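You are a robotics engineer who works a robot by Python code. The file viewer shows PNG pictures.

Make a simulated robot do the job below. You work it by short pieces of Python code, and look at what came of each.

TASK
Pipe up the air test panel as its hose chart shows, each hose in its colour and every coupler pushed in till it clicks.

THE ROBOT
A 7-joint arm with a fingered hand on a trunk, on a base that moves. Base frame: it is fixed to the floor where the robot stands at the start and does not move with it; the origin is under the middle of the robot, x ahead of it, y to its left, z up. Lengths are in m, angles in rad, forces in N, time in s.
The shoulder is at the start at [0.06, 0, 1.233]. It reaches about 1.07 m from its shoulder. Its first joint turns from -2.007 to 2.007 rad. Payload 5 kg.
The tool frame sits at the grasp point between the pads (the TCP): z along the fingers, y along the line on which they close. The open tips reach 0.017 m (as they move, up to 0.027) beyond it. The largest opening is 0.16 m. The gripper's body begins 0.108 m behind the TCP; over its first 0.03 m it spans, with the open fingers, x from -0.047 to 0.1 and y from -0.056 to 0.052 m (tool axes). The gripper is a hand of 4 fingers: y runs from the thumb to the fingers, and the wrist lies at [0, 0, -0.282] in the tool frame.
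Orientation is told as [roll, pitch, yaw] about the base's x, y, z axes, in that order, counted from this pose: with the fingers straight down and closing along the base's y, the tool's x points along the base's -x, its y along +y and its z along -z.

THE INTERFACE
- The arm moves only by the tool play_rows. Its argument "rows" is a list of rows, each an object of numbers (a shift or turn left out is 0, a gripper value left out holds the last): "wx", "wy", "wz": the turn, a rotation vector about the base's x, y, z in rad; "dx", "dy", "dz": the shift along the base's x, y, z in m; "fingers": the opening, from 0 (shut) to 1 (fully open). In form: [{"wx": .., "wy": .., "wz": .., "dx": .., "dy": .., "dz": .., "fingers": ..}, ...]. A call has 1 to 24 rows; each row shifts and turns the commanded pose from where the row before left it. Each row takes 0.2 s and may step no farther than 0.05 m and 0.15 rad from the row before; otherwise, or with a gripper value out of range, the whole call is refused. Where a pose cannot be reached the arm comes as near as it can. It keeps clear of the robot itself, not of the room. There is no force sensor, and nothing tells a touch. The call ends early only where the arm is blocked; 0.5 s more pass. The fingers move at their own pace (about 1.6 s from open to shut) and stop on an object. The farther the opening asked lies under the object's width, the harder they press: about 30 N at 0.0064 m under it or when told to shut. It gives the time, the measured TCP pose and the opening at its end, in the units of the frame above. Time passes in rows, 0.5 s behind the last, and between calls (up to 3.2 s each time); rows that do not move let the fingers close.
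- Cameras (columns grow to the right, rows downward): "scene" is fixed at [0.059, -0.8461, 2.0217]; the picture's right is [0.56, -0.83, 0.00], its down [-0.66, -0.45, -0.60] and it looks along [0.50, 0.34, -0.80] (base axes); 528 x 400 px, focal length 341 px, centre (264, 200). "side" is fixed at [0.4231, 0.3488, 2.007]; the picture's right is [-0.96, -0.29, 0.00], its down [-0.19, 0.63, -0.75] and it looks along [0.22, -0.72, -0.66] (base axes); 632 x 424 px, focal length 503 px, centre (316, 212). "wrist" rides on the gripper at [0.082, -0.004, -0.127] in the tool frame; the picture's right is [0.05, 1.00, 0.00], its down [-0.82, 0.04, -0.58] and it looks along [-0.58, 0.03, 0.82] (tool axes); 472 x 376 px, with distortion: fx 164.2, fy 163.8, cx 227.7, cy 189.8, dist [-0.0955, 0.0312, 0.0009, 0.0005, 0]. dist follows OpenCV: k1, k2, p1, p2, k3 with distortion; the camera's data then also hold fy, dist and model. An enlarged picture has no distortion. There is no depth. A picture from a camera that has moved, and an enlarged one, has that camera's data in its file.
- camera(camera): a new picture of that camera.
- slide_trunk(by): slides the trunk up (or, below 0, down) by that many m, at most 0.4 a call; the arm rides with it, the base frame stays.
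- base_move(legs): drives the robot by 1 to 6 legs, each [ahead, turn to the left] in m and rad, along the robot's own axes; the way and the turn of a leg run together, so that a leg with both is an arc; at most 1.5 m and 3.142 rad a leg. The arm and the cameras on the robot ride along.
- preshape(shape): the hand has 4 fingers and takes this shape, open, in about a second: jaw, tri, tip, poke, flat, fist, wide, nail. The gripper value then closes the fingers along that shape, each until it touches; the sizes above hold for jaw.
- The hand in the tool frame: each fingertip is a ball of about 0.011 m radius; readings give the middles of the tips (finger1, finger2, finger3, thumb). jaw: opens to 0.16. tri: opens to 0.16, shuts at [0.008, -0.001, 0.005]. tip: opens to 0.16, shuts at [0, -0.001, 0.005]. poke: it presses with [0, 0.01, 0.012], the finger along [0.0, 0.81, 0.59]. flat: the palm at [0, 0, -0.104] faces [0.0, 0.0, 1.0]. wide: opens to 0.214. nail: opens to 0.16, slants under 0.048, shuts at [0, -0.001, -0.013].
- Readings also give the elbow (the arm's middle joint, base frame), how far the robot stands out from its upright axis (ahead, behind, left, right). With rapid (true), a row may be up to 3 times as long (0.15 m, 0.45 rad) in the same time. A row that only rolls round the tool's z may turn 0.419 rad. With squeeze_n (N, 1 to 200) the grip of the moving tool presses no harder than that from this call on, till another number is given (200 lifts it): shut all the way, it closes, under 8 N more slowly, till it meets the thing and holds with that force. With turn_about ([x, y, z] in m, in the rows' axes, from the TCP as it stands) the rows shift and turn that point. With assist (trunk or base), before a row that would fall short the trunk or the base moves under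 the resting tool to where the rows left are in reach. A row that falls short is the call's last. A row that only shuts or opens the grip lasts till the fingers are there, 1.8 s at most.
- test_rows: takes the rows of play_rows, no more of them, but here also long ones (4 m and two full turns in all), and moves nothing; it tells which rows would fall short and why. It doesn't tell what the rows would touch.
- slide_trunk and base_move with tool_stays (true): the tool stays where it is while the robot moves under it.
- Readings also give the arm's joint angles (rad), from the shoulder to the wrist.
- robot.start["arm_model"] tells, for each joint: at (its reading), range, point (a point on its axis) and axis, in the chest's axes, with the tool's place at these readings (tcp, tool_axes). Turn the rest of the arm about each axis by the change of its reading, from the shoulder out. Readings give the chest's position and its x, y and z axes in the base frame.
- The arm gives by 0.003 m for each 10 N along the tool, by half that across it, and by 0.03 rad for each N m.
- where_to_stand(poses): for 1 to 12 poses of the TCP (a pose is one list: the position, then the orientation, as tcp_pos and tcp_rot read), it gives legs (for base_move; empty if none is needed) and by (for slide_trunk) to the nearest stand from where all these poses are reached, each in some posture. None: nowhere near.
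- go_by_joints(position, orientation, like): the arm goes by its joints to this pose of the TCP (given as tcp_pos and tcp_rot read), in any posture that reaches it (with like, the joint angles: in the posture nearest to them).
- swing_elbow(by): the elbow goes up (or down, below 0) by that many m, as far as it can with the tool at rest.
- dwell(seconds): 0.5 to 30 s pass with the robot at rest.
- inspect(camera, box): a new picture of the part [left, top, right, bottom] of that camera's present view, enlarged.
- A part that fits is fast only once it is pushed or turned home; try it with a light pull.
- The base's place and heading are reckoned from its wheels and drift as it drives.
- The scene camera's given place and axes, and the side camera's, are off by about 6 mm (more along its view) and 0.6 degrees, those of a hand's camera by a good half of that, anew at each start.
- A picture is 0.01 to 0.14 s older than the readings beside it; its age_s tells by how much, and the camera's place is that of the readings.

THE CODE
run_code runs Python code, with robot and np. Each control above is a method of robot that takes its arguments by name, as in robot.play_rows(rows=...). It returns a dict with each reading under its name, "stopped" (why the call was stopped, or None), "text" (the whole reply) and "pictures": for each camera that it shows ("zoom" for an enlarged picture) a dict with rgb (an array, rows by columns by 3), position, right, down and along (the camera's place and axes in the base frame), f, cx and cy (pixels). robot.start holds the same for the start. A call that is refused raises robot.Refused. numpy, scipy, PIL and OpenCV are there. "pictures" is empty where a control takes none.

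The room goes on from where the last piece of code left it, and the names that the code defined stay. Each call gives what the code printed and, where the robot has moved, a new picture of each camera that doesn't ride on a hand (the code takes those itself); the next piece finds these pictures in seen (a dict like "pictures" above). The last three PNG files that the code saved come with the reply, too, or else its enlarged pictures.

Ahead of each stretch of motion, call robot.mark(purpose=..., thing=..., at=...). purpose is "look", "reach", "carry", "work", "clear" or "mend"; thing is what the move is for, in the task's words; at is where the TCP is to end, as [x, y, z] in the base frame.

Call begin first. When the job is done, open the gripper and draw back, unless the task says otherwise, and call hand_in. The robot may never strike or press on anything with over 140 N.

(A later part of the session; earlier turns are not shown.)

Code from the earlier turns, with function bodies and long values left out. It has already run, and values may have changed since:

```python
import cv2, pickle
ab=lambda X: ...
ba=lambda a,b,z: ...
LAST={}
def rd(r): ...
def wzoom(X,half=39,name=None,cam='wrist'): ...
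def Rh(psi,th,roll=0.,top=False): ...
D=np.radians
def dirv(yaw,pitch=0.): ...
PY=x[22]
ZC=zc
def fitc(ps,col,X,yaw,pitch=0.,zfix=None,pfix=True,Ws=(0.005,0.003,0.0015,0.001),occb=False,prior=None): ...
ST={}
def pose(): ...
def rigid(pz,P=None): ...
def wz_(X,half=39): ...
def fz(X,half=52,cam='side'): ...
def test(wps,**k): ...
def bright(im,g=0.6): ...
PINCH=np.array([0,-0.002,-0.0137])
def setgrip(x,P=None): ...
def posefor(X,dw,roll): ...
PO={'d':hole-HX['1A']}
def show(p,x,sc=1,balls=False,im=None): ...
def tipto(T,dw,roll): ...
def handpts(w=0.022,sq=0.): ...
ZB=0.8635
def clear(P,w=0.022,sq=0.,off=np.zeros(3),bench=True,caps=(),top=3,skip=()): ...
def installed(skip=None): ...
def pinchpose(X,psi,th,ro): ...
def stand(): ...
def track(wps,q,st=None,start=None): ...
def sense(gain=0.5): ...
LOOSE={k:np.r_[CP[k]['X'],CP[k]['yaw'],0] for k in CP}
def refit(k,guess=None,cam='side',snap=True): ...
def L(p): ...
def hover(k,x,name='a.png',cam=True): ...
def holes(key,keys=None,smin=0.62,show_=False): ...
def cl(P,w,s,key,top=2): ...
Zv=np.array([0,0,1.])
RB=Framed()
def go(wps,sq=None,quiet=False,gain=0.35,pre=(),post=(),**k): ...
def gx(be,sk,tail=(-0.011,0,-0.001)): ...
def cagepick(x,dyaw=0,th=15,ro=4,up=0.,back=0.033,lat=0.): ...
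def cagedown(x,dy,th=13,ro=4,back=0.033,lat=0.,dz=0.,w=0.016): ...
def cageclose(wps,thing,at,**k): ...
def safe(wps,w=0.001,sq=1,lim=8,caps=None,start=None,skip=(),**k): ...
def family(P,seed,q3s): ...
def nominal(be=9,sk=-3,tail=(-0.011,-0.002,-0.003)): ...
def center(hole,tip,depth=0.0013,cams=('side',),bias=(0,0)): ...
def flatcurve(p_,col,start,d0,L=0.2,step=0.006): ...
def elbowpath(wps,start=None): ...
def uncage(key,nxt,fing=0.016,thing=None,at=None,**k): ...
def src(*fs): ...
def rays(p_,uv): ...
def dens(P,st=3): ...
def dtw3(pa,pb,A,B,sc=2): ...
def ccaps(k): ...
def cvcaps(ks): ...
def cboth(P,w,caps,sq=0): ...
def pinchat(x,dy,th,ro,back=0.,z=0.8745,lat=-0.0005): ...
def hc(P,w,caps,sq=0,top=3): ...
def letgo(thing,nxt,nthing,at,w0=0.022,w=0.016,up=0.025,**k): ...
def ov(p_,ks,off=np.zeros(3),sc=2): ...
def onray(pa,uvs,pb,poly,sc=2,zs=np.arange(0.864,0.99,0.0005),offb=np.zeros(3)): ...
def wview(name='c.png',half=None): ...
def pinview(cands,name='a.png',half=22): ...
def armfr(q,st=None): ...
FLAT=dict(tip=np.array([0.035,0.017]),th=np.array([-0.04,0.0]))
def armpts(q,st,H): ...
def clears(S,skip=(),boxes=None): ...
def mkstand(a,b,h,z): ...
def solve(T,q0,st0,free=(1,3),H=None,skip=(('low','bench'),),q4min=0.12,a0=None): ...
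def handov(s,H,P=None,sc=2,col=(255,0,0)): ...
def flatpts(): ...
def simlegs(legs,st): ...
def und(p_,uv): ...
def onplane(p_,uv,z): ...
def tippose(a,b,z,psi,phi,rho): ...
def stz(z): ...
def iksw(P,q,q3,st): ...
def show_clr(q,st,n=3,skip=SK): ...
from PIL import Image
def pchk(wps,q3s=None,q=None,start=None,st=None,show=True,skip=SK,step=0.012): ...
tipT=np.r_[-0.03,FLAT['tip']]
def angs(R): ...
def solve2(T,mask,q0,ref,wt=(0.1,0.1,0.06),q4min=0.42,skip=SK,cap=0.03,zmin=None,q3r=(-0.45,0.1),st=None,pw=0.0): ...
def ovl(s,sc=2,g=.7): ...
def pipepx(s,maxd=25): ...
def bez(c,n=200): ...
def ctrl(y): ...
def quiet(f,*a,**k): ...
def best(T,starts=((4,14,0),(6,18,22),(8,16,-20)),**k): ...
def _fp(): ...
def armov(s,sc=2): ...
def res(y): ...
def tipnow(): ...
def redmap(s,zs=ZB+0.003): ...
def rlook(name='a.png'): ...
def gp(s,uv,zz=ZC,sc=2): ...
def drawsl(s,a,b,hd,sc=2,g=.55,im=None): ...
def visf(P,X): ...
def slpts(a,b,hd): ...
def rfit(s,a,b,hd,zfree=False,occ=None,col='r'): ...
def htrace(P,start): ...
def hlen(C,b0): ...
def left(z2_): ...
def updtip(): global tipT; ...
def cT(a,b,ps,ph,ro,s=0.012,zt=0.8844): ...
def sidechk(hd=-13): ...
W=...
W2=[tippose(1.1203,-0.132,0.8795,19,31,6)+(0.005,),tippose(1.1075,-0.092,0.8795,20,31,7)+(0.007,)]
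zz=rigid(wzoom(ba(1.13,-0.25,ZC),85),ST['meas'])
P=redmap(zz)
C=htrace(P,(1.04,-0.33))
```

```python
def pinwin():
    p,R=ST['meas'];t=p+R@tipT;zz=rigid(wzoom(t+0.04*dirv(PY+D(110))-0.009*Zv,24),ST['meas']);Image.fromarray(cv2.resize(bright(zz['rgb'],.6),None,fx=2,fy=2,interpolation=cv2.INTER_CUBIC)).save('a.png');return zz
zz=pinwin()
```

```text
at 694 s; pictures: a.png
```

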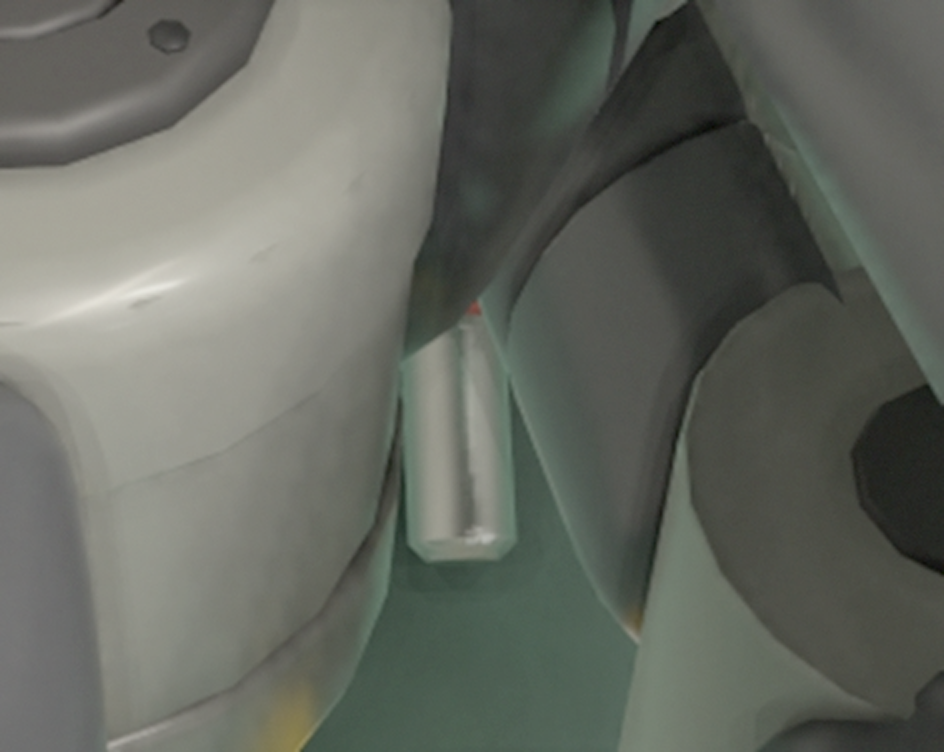

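```python
def pinst(zz,uv1,uv2):
    A,B=gp(zz,[uv1,uv2]);d=(B-A)/np.linalg.norm(B-A);hd=np.degrees(np.arctan2(d[0],d[1]));rear=B-0.036*d;t=tipnow()[:2];e=np.array([d[1],-d[0]])
    print('tip of pin',B,'heading',round(hd,1),'rear',np.round(rear,4),'ball: behind',round(1000*(rear-t)@d,1),'to wall side',round(1000*(t-rear)@e,1));return rear,hd
rear,hd=pinst(zz,(456,360),(463,552))
```

```text
tip of pin [ 1.0901 -0.044 ] heading -18.4 rear [ 1.1015 -0.0782] ball: behind 13.8 to wall side 0.2
at 694 s; pictures: none, as the robot has not moved
```

```python
go([tippose(1.1075-0.0165,-0.092+0.047,0.8795,20.5,31,7)+(0.008,)],wmax=0.06,gain=0);print(tipnow(),LAST['fingertips'][2])
w=wview('c.png');zz=pinwin()
```

```text
rows 8 t 695.6 at [ 1.0994 -0.0432  0.9152] dev mm [-0.3 -0.8  0. ] [-0.001  0.001 -0.002] w 0.0 q [-0.251, 1.089, 0.202, 0.84, 2.459, -1.759, 1.0]
[ 1.0906 -0.0458  0.8795 20.3441 30.9463  6.9077] [-0.0297, 0.0119, 0.017]
at 696 s; pictures: scene, side, c.png, a.png
```

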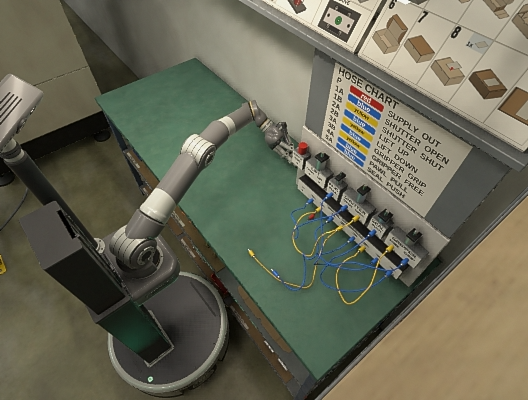

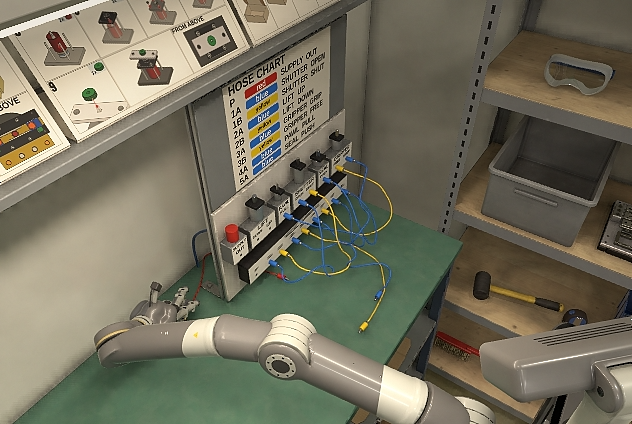

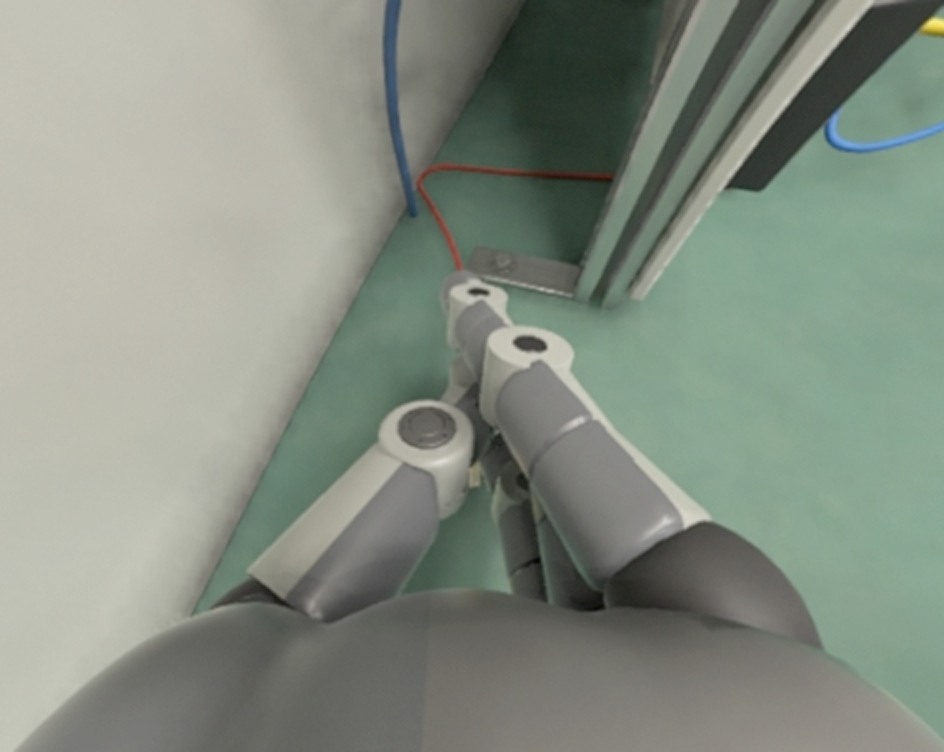

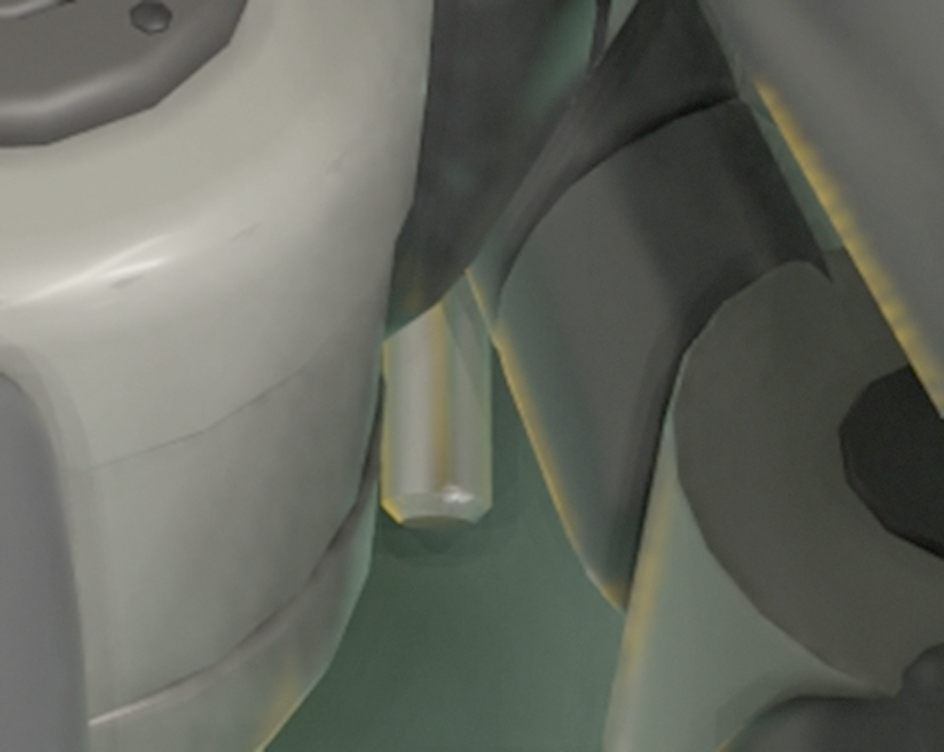

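```python
rear,hd=pinst(zz,(437,345),(437,514))
go([tippose(1.091-0.0175,-0.045+0.049,0.8795,21,31,7)+(0.008,)],wmax=0.06,gain=0);print(tipnow(),LAST['fingertips'][2])
w=wview('c.png');zz=pinwin()
```

```text
tip of pin [1.0749 0.0005] heading -16.8 rear [ 1.0853 -0.034 ] ball: behind 12.9 to wall side 1.6
rows 8 t 697.6 at [1.0818 0.0058 0.9152] dev mm [-1.2  1.1 -0.2] [0.    0.002 0.001] w 0.0 q [-0.321, 1.091, 0.206, 0.834, 2.508, -1.829, 1.059]
[ 1.0723  0.005   0.8793 21.0199 31.0263  6.8881] [-0.03, 0.0037, 0.0155]
at 698 s; pictures: scene, side, c.png, a.png
```

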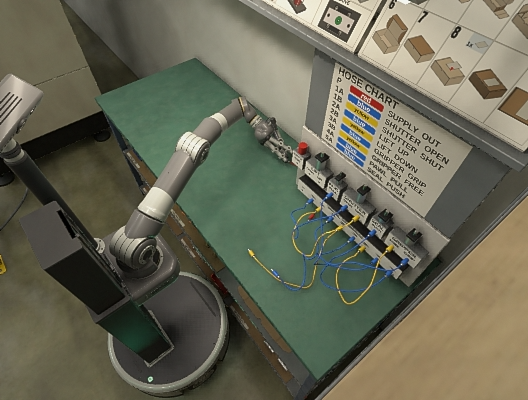

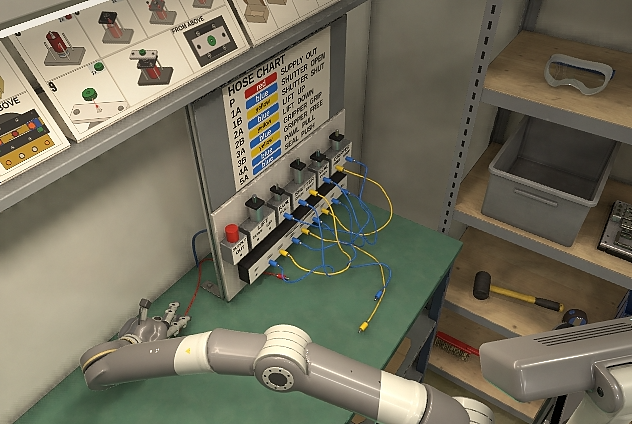

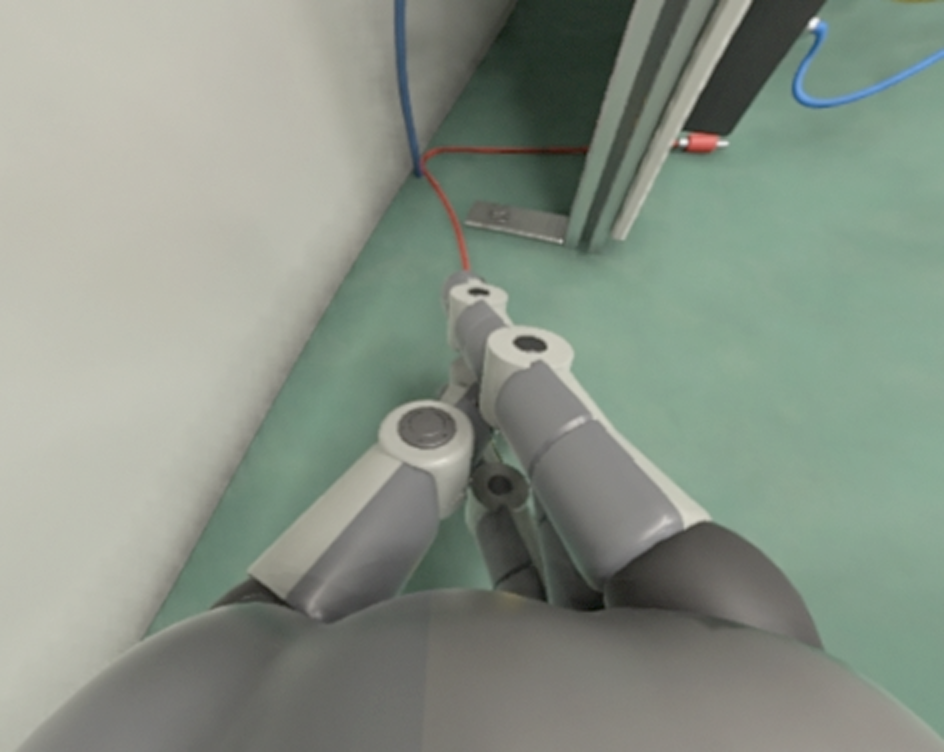

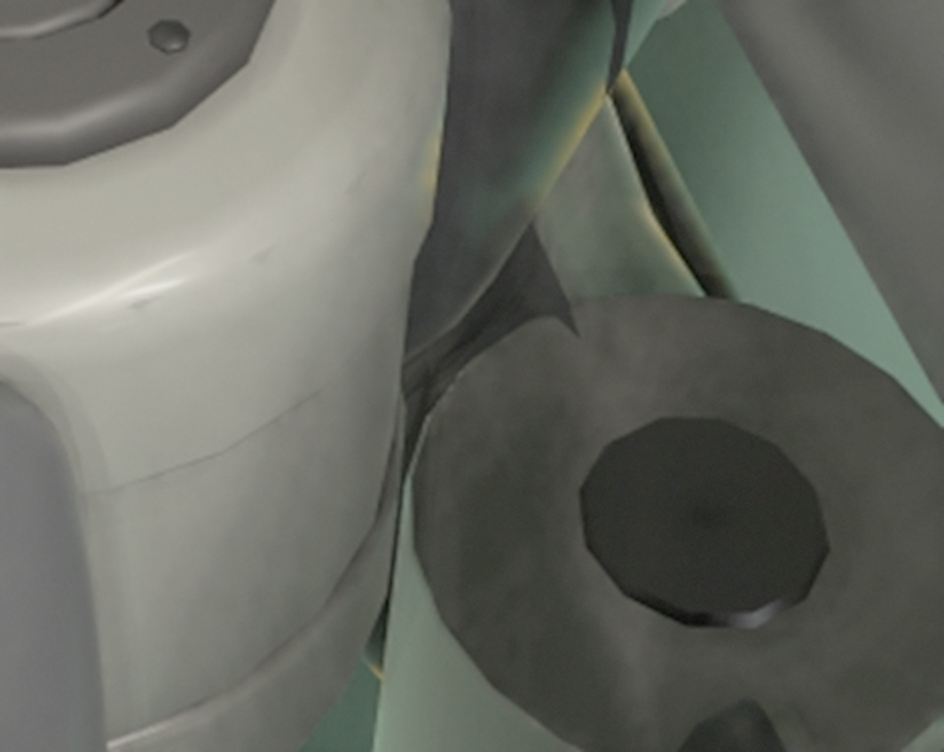

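```python
RB.mark(purpose='clear',thing='red hose',at=[float(v) for v in tippose(1.02,0.05,0.97,30,42,7)[0]])
FLAT['tip']=np.array([0.0116,0.0166]);tipT=np.r_[-0.03,FLAT['tip']]
W=[tippose(1.073,0.003,0.895,21,31,7)+(0.01,),tippose(1.05,0.02,0.94,26,37,7)+(0.025,)]
pchk(W,step=0.01,show=False)
go(W,gain=0.3)
r=rd(RB.slide_trunk(by=0.15));sense(1);print(ab(pose()[0]),LAST['joint angles'],stand())
a=fz(ba(1.08,-0.06,ZC),75,'side');Image.fromarray(cv2.resize(bright(a['rgb'],.7),None,fx=2,fy=2,interpolation=cv2.INTER_CUBIC)).save('b.png');w=wview('c.png')
```

```text
min [1.073 0.004 0.889] [(31, 'lowk', 'bench'), (36, 'mid', 'bench')]
rows 5 t 699.1 at [1.0594 0.0188 0.9742] dev mm [-0.4  1.1 -2.2] [-0.001  0.     0.   ] w 0.0 q [-0.276, 0.888, 0.278, 1.018, 2.529, -1.756, 0.965]
[1.0587 0.0193 1.123 ] [-0.284, 0.885, 0.26, 1.014, 2.539, -1.752, 0.958] (0.2227164855339982, -0.15051331863588874, np.float64(-0.27553662028536663), 1.1581)
at 701 s; pictures: scene, side, b.png, c.png
```

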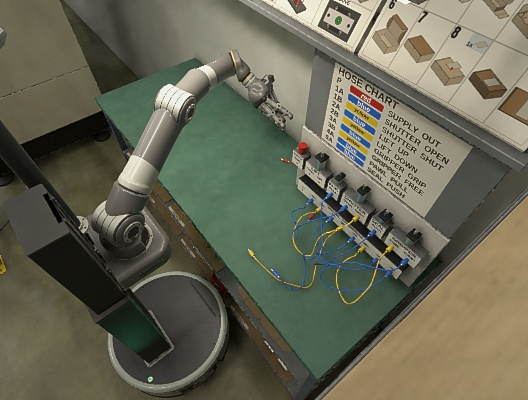

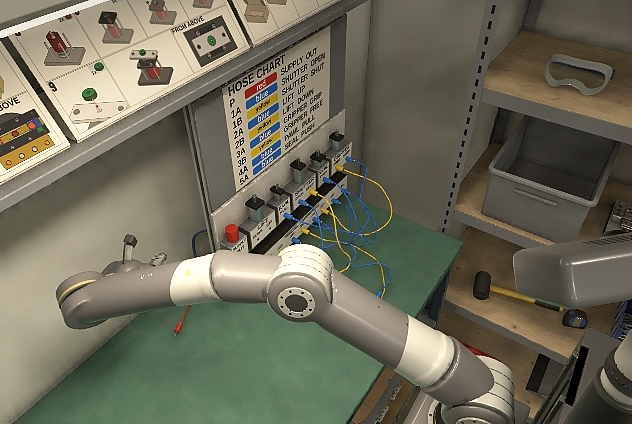

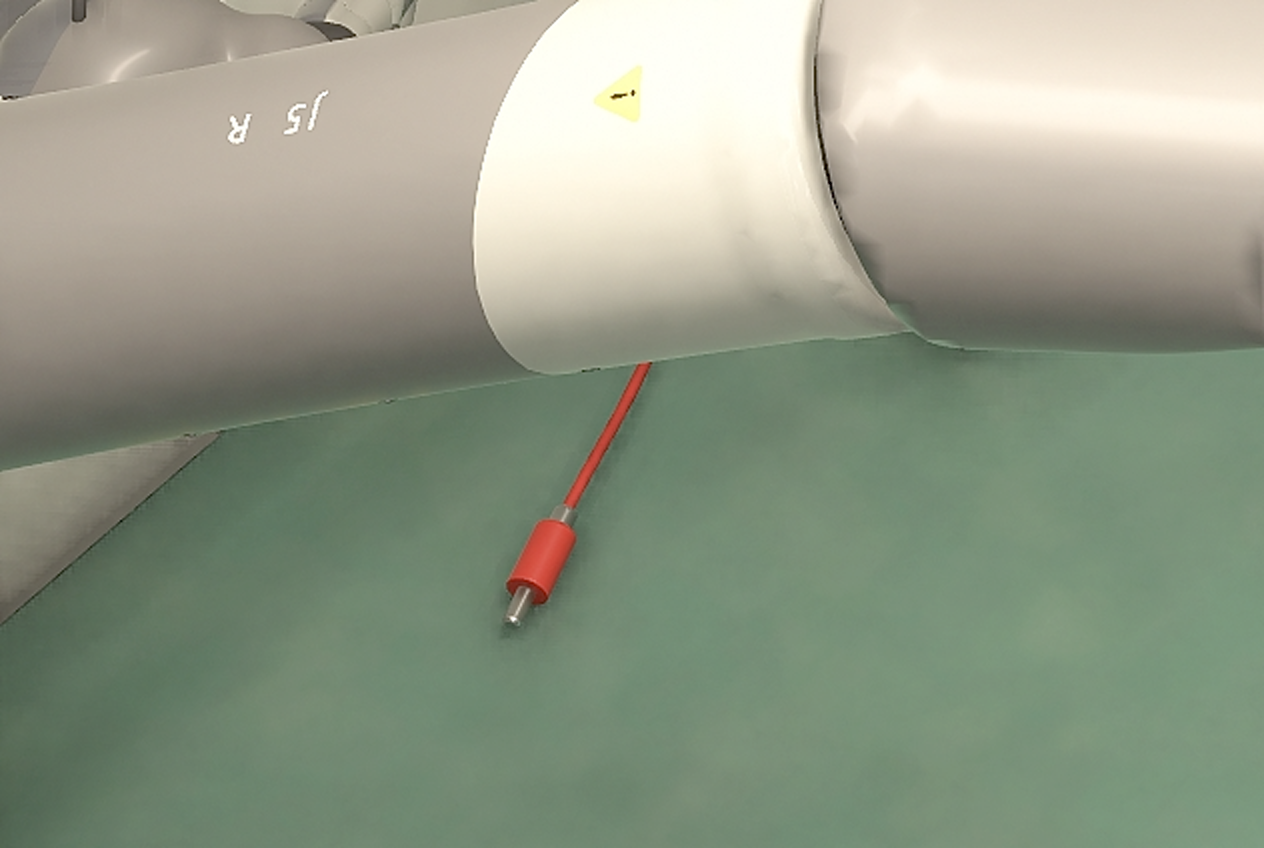

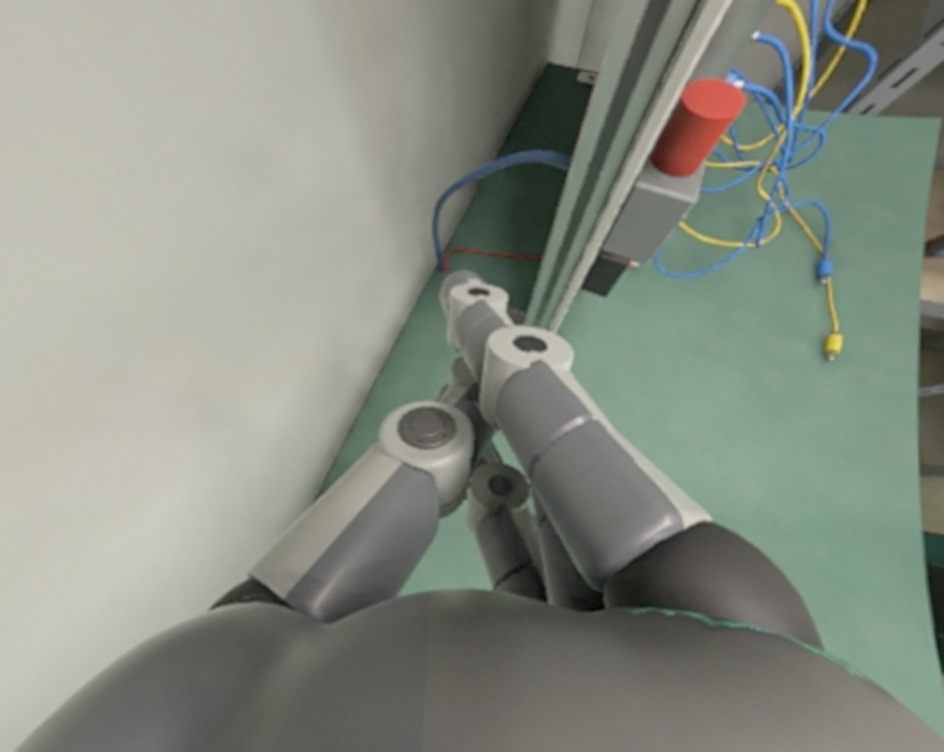

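```python
Image.fromarray(refit('R2',(1.072,0.012,107))).save('a.png')
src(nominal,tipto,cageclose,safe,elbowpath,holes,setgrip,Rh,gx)
print(PO,PINCH)
```

```text
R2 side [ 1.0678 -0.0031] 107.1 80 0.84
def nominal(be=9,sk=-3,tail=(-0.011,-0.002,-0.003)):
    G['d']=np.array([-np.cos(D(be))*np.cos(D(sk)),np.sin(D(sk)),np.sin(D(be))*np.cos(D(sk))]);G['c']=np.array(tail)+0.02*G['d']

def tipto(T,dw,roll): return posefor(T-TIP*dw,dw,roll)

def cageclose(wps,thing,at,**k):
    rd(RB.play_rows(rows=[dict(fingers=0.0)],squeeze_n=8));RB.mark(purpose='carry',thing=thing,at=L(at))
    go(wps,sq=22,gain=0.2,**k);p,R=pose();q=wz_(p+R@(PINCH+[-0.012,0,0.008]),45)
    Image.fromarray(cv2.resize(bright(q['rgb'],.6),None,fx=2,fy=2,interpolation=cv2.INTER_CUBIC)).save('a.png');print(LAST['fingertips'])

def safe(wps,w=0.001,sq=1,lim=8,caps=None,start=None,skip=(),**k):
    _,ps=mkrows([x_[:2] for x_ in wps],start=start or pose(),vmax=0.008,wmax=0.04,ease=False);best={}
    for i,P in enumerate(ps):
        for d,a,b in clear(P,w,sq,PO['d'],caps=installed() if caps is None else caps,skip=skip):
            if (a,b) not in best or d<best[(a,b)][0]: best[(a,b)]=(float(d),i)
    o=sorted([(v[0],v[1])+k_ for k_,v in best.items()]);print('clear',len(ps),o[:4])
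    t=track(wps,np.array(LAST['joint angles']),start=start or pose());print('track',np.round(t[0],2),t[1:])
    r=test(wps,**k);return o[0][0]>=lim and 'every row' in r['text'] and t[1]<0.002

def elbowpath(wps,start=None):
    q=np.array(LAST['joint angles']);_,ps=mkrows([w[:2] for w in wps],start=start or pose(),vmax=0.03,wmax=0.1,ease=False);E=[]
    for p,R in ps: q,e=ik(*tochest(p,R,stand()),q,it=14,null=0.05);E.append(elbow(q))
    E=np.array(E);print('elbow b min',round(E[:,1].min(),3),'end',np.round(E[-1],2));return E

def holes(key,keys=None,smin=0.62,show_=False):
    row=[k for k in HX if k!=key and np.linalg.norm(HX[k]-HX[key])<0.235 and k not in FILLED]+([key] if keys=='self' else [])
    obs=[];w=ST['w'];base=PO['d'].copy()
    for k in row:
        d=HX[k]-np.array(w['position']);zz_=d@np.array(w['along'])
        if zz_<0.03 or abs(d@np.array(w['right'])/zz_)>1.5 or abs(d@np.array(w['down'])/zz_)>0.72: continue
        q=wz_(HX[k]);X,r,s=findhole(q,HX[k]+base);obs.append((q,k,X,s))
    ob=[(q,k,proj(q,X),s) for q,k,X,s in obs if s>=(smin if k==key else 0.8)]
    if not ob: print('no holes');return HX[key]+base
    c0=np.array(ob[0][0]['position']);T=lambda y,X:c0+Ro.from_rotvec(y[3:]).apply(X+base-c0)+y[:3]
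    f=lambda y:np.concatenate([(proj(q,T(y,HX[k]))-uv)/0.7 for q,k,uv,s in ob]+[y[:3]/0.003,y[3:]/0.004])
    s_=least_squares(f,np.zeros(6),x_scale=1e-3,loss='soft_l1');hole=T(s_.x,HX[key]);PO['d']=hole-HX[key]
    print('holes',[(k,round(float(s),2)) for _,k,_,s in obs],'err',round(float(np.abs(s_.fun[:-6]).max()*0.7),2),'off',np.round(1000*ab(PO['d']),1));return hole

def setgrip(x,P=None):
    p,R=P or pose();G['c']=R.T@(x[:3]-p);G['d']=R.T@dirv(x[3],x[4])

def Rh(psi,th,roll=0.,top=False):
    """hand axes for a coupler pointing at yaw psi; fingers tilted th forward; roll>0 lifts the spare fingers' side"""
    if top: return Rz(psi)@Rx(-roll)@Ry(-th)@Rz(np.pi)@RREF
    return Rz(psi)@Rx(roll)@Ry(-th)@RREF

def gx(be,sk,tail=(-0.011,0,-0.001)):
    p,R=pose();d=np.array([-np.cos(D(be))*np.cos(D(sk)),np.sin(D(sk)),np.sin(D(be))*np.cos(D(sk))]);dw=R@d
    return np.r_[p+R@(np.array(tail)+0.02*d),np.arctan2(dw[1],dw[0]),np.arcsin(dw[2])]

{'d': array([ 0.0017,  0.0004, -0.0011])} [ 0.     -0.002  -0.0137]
at 701 s; pictures: a.png
```

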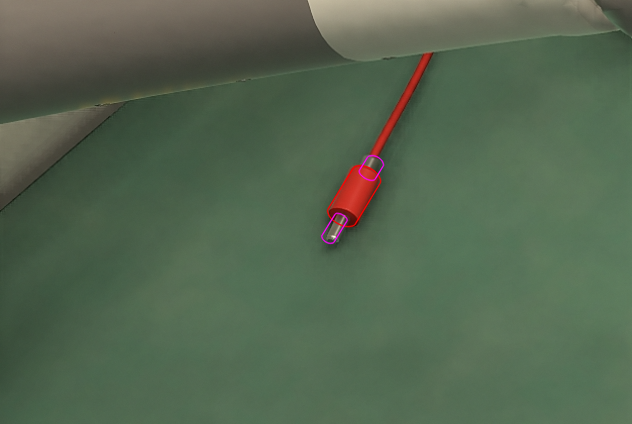

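```python
x=LOOSE['R2'].copy();x[:3]+=ba(0.002,0.007,0)
Hn=handpts();print(Hn.keys());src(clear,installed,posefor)
st=stand();q=np.array(LAST['joint angles'])
for ro in(4,0):
  for q3 in(0.4,0.7,1.0):
    P=cagepick(x,0,12,ro,0.0,0.031);q_,e=iksw(P,np.array([0,1.2,q3,0.6,2.5,-1.2,0.6]),q3,st);print(ro,np.round(q_,2),round(e,4),np.round(ab(armfr(q_,st)[0][5]),3))
  print(clear(P,0.016,0,caps=[],top=5))
```

```text
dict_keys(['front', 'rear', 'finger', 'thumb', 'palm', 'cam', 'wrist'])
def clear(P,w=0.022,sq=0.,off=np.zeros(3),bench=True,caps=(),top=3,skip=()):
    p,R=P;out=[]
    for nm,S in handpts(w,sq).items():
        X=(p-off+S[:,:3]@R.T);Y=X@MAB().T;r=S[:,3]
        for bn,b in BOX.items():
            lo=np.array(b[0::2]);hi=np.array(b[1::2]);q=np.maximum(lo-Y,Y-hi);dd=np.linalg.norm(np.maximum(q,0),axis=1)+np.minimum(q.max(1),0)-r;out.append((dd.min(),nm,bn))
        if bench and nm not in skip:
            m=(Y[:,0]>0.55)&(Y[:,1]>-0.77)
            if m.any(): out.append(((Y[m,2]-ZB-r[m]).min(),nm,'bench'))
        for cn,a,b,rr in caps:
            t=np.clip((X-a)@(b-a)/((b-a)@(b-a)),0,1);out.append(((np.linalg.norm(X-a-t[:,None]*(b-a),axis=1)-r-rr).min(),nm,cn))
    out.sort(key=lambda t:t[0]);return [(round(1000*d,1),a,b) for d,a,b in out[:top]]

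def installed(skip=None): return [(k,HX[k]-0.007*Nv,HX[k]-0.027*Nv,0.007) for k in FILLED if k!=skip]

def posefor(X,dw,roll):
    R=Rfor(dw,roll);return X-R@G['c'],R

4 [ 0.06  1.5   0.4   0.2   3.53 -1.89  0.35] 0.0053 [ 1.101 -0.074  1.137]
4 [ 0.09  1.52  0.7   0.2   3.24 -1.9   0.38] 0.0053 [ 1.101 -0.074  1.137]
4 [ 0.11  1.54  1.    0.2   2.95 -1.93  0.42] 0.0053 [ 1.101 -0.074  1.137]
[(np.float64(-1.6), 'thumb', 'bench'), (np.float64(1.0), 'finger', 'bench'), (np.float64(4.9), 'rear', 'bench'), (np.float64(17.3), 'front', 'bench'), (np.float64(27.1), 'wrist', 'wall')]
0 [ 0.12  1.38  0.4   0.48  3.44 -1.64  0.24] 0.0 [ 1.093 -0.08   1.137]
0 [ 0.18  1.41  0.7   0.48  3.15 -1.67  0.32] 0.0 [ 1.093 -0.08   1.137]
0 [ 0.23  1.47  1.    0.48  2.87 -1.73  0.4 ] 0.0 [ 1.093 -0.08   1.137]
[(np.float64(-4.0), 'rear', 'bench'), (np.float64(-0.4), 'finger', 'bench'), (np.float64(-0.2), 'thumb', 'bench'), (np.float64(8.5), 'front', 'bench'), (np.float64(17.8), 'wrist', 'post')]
at 701 s; pictures: none, as the robot has not moved
```

```python
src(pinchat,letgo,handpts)
for dy,th,ro in((0,-20,6),(0,-25,8),(10,-25,8),(10,-20,6),(15,-28,8),(0,-15,5)):
    P=pinchat(x,dy,th,ro);o=[]
    for q3 in(0.3,0.7):
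        q_,e=iksw(P,np.array([0,1.2,q3,0.6,2.5,-1.2,0.6]),q3,st);o.append((np.round(q_,2),round(e,4)))
    print((dy,th,ro),o,np.round(ab(armfr(q_,st)[0][5]),3),[(float(a),b,c) for a,b,c in clear(P,0.022,0,caps=[],top=5)])
```

```text
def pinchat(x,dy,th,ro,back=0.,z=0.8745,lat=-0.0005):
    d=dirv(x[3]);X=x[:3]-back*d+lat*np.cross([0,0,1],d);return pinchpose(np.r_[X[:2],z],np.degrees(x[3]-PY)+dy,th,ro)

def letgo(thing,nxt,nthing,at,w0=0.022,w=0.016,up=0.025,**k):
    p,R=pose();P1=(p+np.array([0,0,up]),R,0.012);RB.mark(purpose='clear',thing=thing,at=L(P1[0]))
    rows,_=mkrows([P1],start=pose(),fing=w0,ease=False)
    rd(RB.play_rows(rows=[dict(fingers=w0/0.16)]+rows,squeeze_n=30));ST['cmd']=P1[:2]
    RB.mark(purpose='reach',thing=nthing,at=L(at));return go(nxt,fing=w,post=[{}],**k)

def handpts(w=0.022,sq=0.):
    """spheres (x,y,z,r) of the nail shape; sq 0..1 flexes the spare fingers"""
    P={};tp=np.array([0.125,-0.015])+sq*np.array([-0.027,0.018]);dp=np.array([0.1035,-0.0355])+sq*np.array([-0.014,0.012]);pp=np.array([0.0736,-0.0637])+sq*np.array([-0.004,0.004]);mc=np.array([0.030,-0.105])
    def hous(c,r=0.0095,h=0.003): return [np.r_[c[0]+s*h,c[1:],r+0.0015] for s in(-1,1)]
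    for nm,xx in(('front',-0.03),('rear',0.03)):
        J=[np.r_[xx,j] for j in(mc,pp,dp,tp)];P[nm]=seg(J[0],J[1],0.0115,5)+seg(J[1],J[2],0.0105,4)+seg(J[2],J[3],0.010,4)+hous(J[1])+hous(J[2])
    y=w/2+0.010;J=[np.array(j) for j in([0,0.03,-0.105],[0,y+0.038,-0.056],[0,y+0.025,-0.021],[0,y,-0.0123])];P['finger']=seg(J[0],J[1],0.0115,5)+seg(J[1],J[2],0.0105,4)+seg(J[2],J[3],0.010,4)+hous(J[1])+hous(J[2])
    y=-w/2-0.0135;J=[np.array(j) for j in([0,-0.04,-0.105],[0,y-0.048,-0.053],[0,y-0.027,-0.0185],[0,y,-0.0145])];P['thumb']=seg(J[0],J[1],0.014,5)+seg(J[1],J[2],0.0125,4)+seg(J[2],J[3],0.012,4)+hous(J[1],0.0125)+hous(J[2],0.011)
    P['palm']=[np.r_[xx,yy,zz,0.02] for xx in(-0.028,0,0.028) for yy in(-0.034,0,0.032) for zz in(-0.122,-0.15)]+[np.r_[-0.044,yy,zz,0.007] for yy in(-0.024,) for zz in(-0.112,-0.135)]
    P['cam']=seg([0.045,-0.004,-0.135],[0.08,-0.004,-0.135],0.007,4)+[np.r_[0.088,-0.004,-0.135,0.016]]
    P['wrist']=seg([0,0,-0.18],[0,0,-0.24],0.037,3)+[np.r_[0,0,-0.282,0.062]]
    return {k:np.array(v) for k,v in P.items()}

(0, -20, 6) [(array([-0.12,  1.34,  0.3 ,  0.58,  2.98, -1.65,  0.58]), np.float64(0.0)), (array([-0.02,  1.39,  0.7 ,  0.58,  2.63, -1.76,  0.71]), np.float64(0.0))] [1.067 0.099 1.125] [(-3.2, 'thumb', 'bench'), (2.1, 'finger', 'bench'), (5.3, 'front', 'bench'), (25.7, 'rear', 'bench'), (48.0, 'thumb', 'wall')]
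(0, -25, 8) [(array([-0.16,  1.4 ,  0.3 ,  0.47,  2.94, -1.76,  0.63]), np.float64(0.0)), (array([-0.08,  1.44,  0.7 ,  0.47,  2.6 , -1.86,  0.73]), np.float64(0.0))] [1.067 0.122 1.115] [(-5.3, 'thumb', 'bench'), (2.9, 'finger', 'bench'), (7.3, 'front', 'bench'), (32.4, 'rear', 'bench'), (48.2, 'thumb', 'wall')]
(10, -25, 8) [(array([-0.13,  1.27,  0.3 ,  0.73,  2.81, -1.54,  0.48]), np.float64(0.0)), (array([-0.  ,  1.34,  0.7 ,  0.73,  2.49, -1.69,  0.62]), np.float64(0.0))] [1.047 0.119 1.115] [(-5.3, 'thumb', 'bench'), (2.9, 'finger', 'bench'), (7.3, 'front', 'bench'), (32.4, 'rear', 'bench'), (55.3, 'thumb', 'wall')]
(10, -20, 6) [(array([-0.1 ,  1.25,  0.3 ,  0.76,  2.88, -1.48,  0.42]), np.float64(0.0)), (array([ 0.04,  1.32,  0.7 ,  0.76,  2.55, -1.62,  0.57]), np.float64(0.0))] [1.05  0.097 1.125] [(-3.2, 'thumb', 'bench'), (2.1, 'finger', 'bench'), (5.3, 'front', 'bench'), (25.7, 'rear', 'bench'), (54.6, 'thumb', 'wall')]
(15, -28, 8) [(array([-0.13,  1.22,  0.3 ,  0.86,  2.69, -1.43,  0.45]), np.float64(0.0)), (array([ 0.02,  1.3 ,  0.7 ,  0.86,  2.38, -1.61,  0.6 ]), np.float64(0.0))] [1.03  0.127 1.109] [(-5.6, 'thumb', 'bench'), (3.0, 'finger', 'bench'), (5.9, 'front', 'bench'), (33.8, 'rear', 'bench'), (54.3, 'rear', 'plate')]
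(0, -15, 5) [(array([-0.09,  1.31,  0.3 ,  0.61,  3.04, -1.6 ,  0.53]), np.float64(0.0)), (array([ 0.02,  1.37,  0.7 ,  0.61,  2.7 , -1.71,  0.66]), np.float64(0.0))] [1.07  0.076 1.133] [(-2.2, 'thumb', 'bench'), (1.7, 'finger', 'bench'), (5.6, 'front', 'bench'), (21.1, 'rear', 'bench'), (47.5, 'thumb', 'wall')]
at 701 s; pictures: none, as the robot has not moved
```

```python
Pp=pinchat(x,8,-25,7,z=0.8762);Ph=(Pp[0]-0.05*Pp[1][:,2],Pp[1])
print(cl(pose(),0.16,0,None,3))
RB.mark(purpose='reach',thing='red hose coupler',at=L(Pp[0]))
W=[Ph+(0.035,)]
test([Ph,Pp]);print(track([Ph,Pp],np.array(LAST['joint angles'])))
```

```text
[(16.3, 'thumb', 'wall'), (106.8, 'rear', 'supply'), (113.8, 'rear', 'knob')]
9 rows: every row is in reach
(array([ 0.0384,  1.3768,  0.8496,  0.7318,  2.3786, -1.7524,  0.7014]), np.float64(0.0), np.float64(0.32), np.float64(0.08))
at 701 s; pictures: scene, side
```

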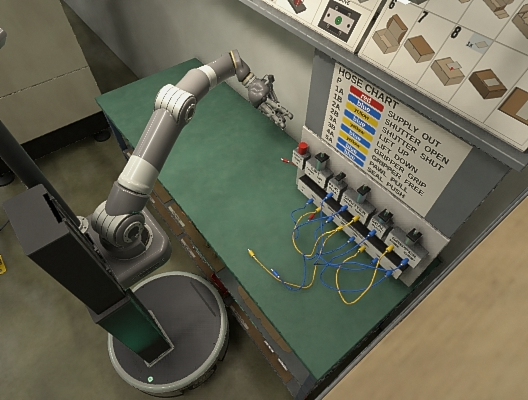

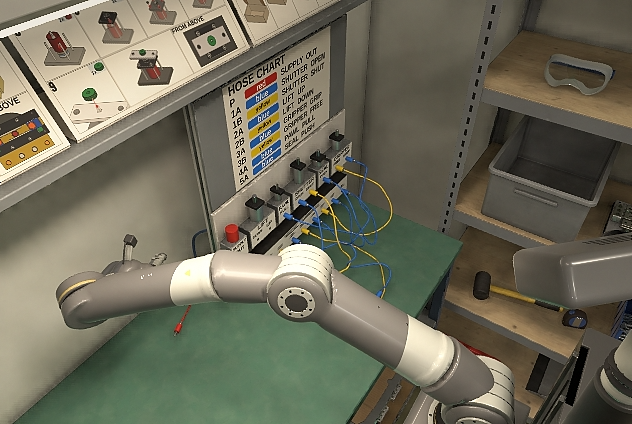

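```python
rd(RB.preshape(shape='nail'));sense(1)
go([Ph+(0.028,)],fing=0.024,post=[{}]);print(LAST['fingertips'],LAST['width'])
x,im=hover('R2',x);Image.fromarray(cv2.resize(im,None,fx=2,fy=2,interpolation=cv2.INTER_CUBIC)).save('a.png')
```

```text
rows 11 t 705.0 at [1.0658 0.0186 0.9085] dev mm [ 0.7 -0.4 -1.6] [ 0.004 -0.004  0.001] w 0.0265 q [-0.033, 1.276, 0.688, 0.737, 2.569, -1.747, 0.679]
[[0.0299, 0.1183, -0.0101], [0.0004, 0.021, -0.0122], [-0.0303, 0.1234, -0.0129], [-0.0003, -0.0275, -0.0145]] 0.0265
hover fit [1.0674 0.0022 0.8673] 105.1 53 1.74 shift [-2.5 -1.6 -3.4]
at 705 s; pictures: scene, side, a.png
```

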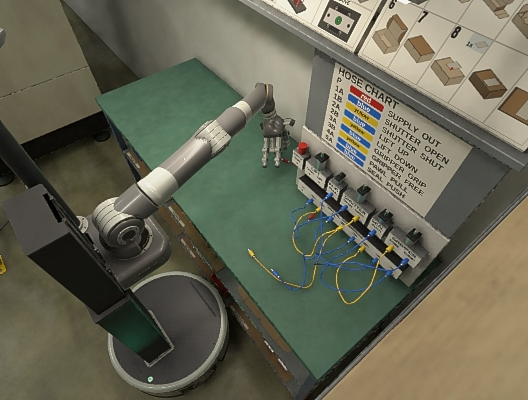

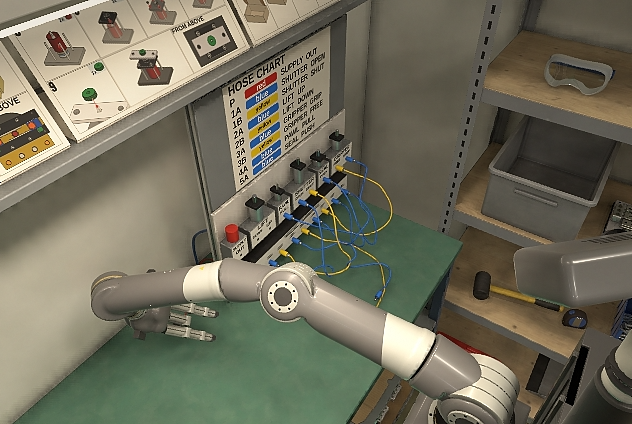

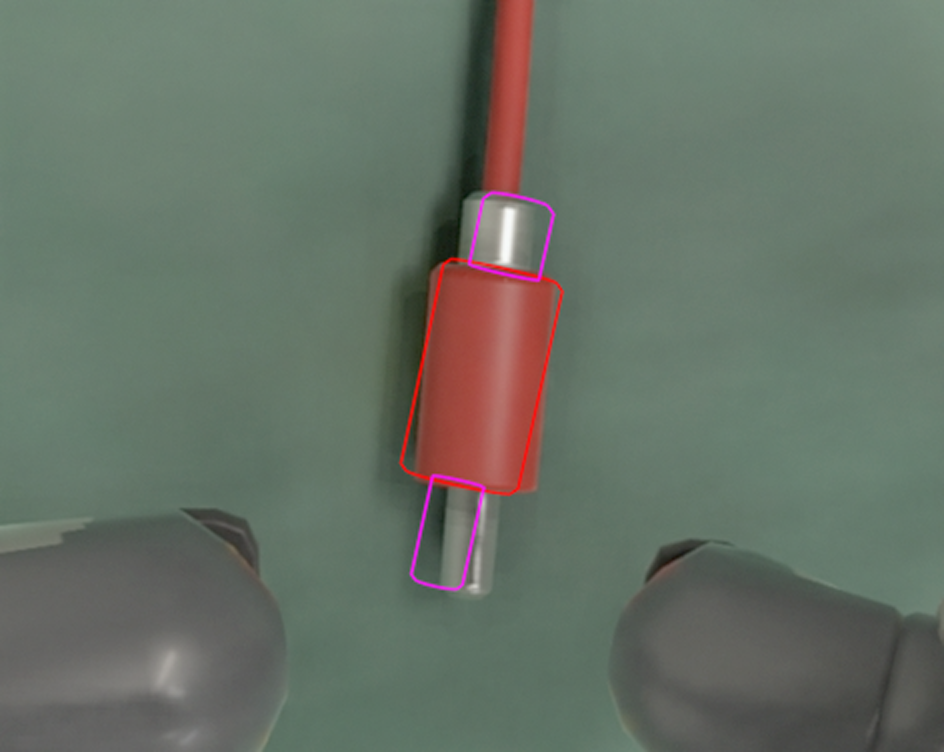

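```python
q=wz_(x[:3],40);res=[]
for yw in(110,113,116):
    y,n,e=fitc([q],'r',x[:3],PY+D(yw),zfix=None,prior=lambda y:[(y[2]-0.8685)/0.0015],Ws=(0.002,0.0015,0.001,0.001));res.append((e,y));print(np.round(ab(y[:3]),4),round(np.degrees(y[3]-PY),1),n,round(e,2))
x=min(res,key=lambda t:t[0])[1];Image.fromarray(cv2.resize(bright(show(q,x),.6),None,fx=2,fy=2,interpolation=cv2.INTER_CUBIC)).save('a.png')
```

```text
[1.0673 0.0023 0.8683] 110.6 70 0.52
[1.0673 0.0023 0.8683] 110.6 70 0.52
[1.0672 0.0023 0.868 ] 113.2 70 0.77
at 705 s; pictures: a.png
```

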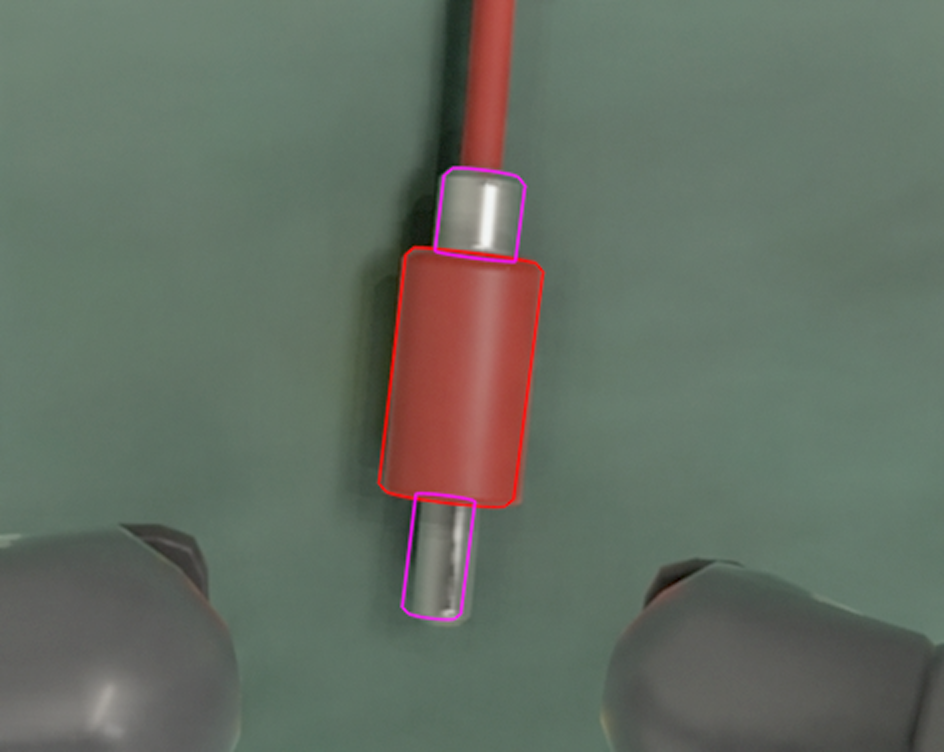

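```python
Pp=pinchat(x,3,-25,7,z=0.8742)
go([(Pp[0]-0.012*Pp[1][:,2],Pp[1],0.015),Pp+(0.006,)],gain=0,post=[{}],fing=0.024)
p,R=pose();q=wz_(p+R@PINCH,50);Image.fromarray(cv2.resize(bright(q['rgb'],.6),None,fx=2,fy=2,interpolation=cv2.INTER_CUBIC)).save('a.png');print(LAST['fingertips'])
W=[pinchpose(ba(1.062,0.016,0.886),114,-25,7)+(0.008,),pinchpose(ba(1.0,0.14,0.892),120,-27,7)+(0.025,)]
test(W);print(track(W,np.array(LAST['joint angles'])))
```

```text
rows 8 t 707.0 at [ 1.0668 -0.0042  0.8621] dev mm [0.  0.8 1.7] [ 0.003 -0.005 -0.003] w 0.0241 q [-0.009, 1.326, 0.665, 0.745, 2.527, -1.672, 0.677]
[[0.03, 0.1244, -0.0156], [0.0004, 0.021, -0.0122], [-0.03, 0.1221, -0.0135], [0.0, -0.0253, -0.0136]]
10 rows: every row is in reach
(array([-0.084 ,  1.2942,  0.8887,  0.9624,  2.3872, -1.8172,  0.9566]), np.float64(0.0), np.float64(0.37), np.float64(0.06))
at 707 s; pictures: scene, side, a.png
```

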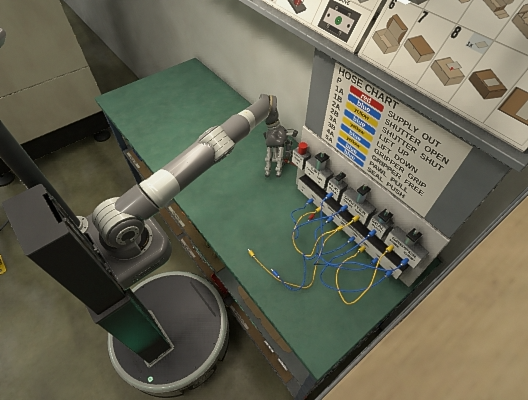

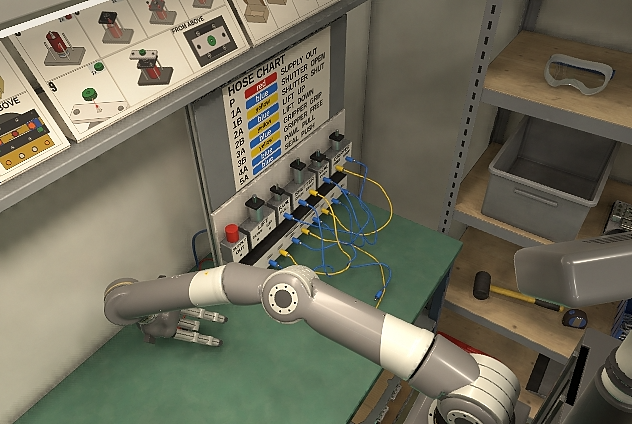

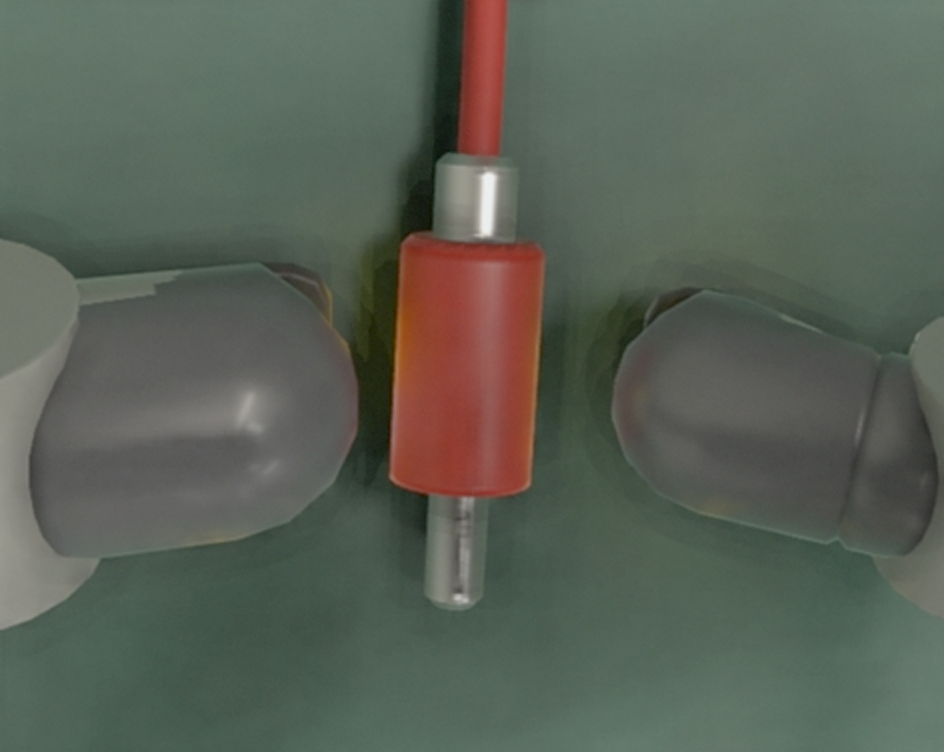

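```python
rd(RB.play_rows(rows=[dict(fingers=0.0,dz=0.001)],squeeze_n=5));ST['cmd']=(pose()[0]+[0,0,0.001],pose()[1]);print(LAST['width'],LAST['fingertips'])
RB.mark(purpose='carry',thing='red hose out from behind the panel',at=L(pinchpose(ba(0.76,0.36,0.876),135,-27,7)[0]))
go(W,gain=0.2);print(LAST['fingertips'])
w=wview('c.png');a=fz(ba(1.08,-0.16,ZC),75,'side');Image.fromarray(cv2.resize(bright(a['rgb'],.7),None,fx=2,fy=2,interpolation=cv2.INTER_CUBIC)).save('b.png')
```

```text
0.0138 [[0.03, 0.1244, -0.0156], [0.0001, 0.0161, -0.012], [-0.0301, 0.1212, -0.0106], [0.0001, -0.02, -0.0136]]
rows 10 t 710.3 at [1.     0.1326 0.8803] dev mm [-0.3 -1.3  0.7] [ 0.004  0.004 -0.004] w 0.0054 q [-0.155, 1.223, 0.689, 0.962, 2.529, -1.707, 0.876]
[[0.0302, 0.11, -0.0041], [0.0006, 0.0109, -0.0115], [-0.0297, 0.1126, -0.0035], [-0.0007, -0.0178, -0.0142]]
at 710 s; pictures: scene, side, c.png, b.png
```

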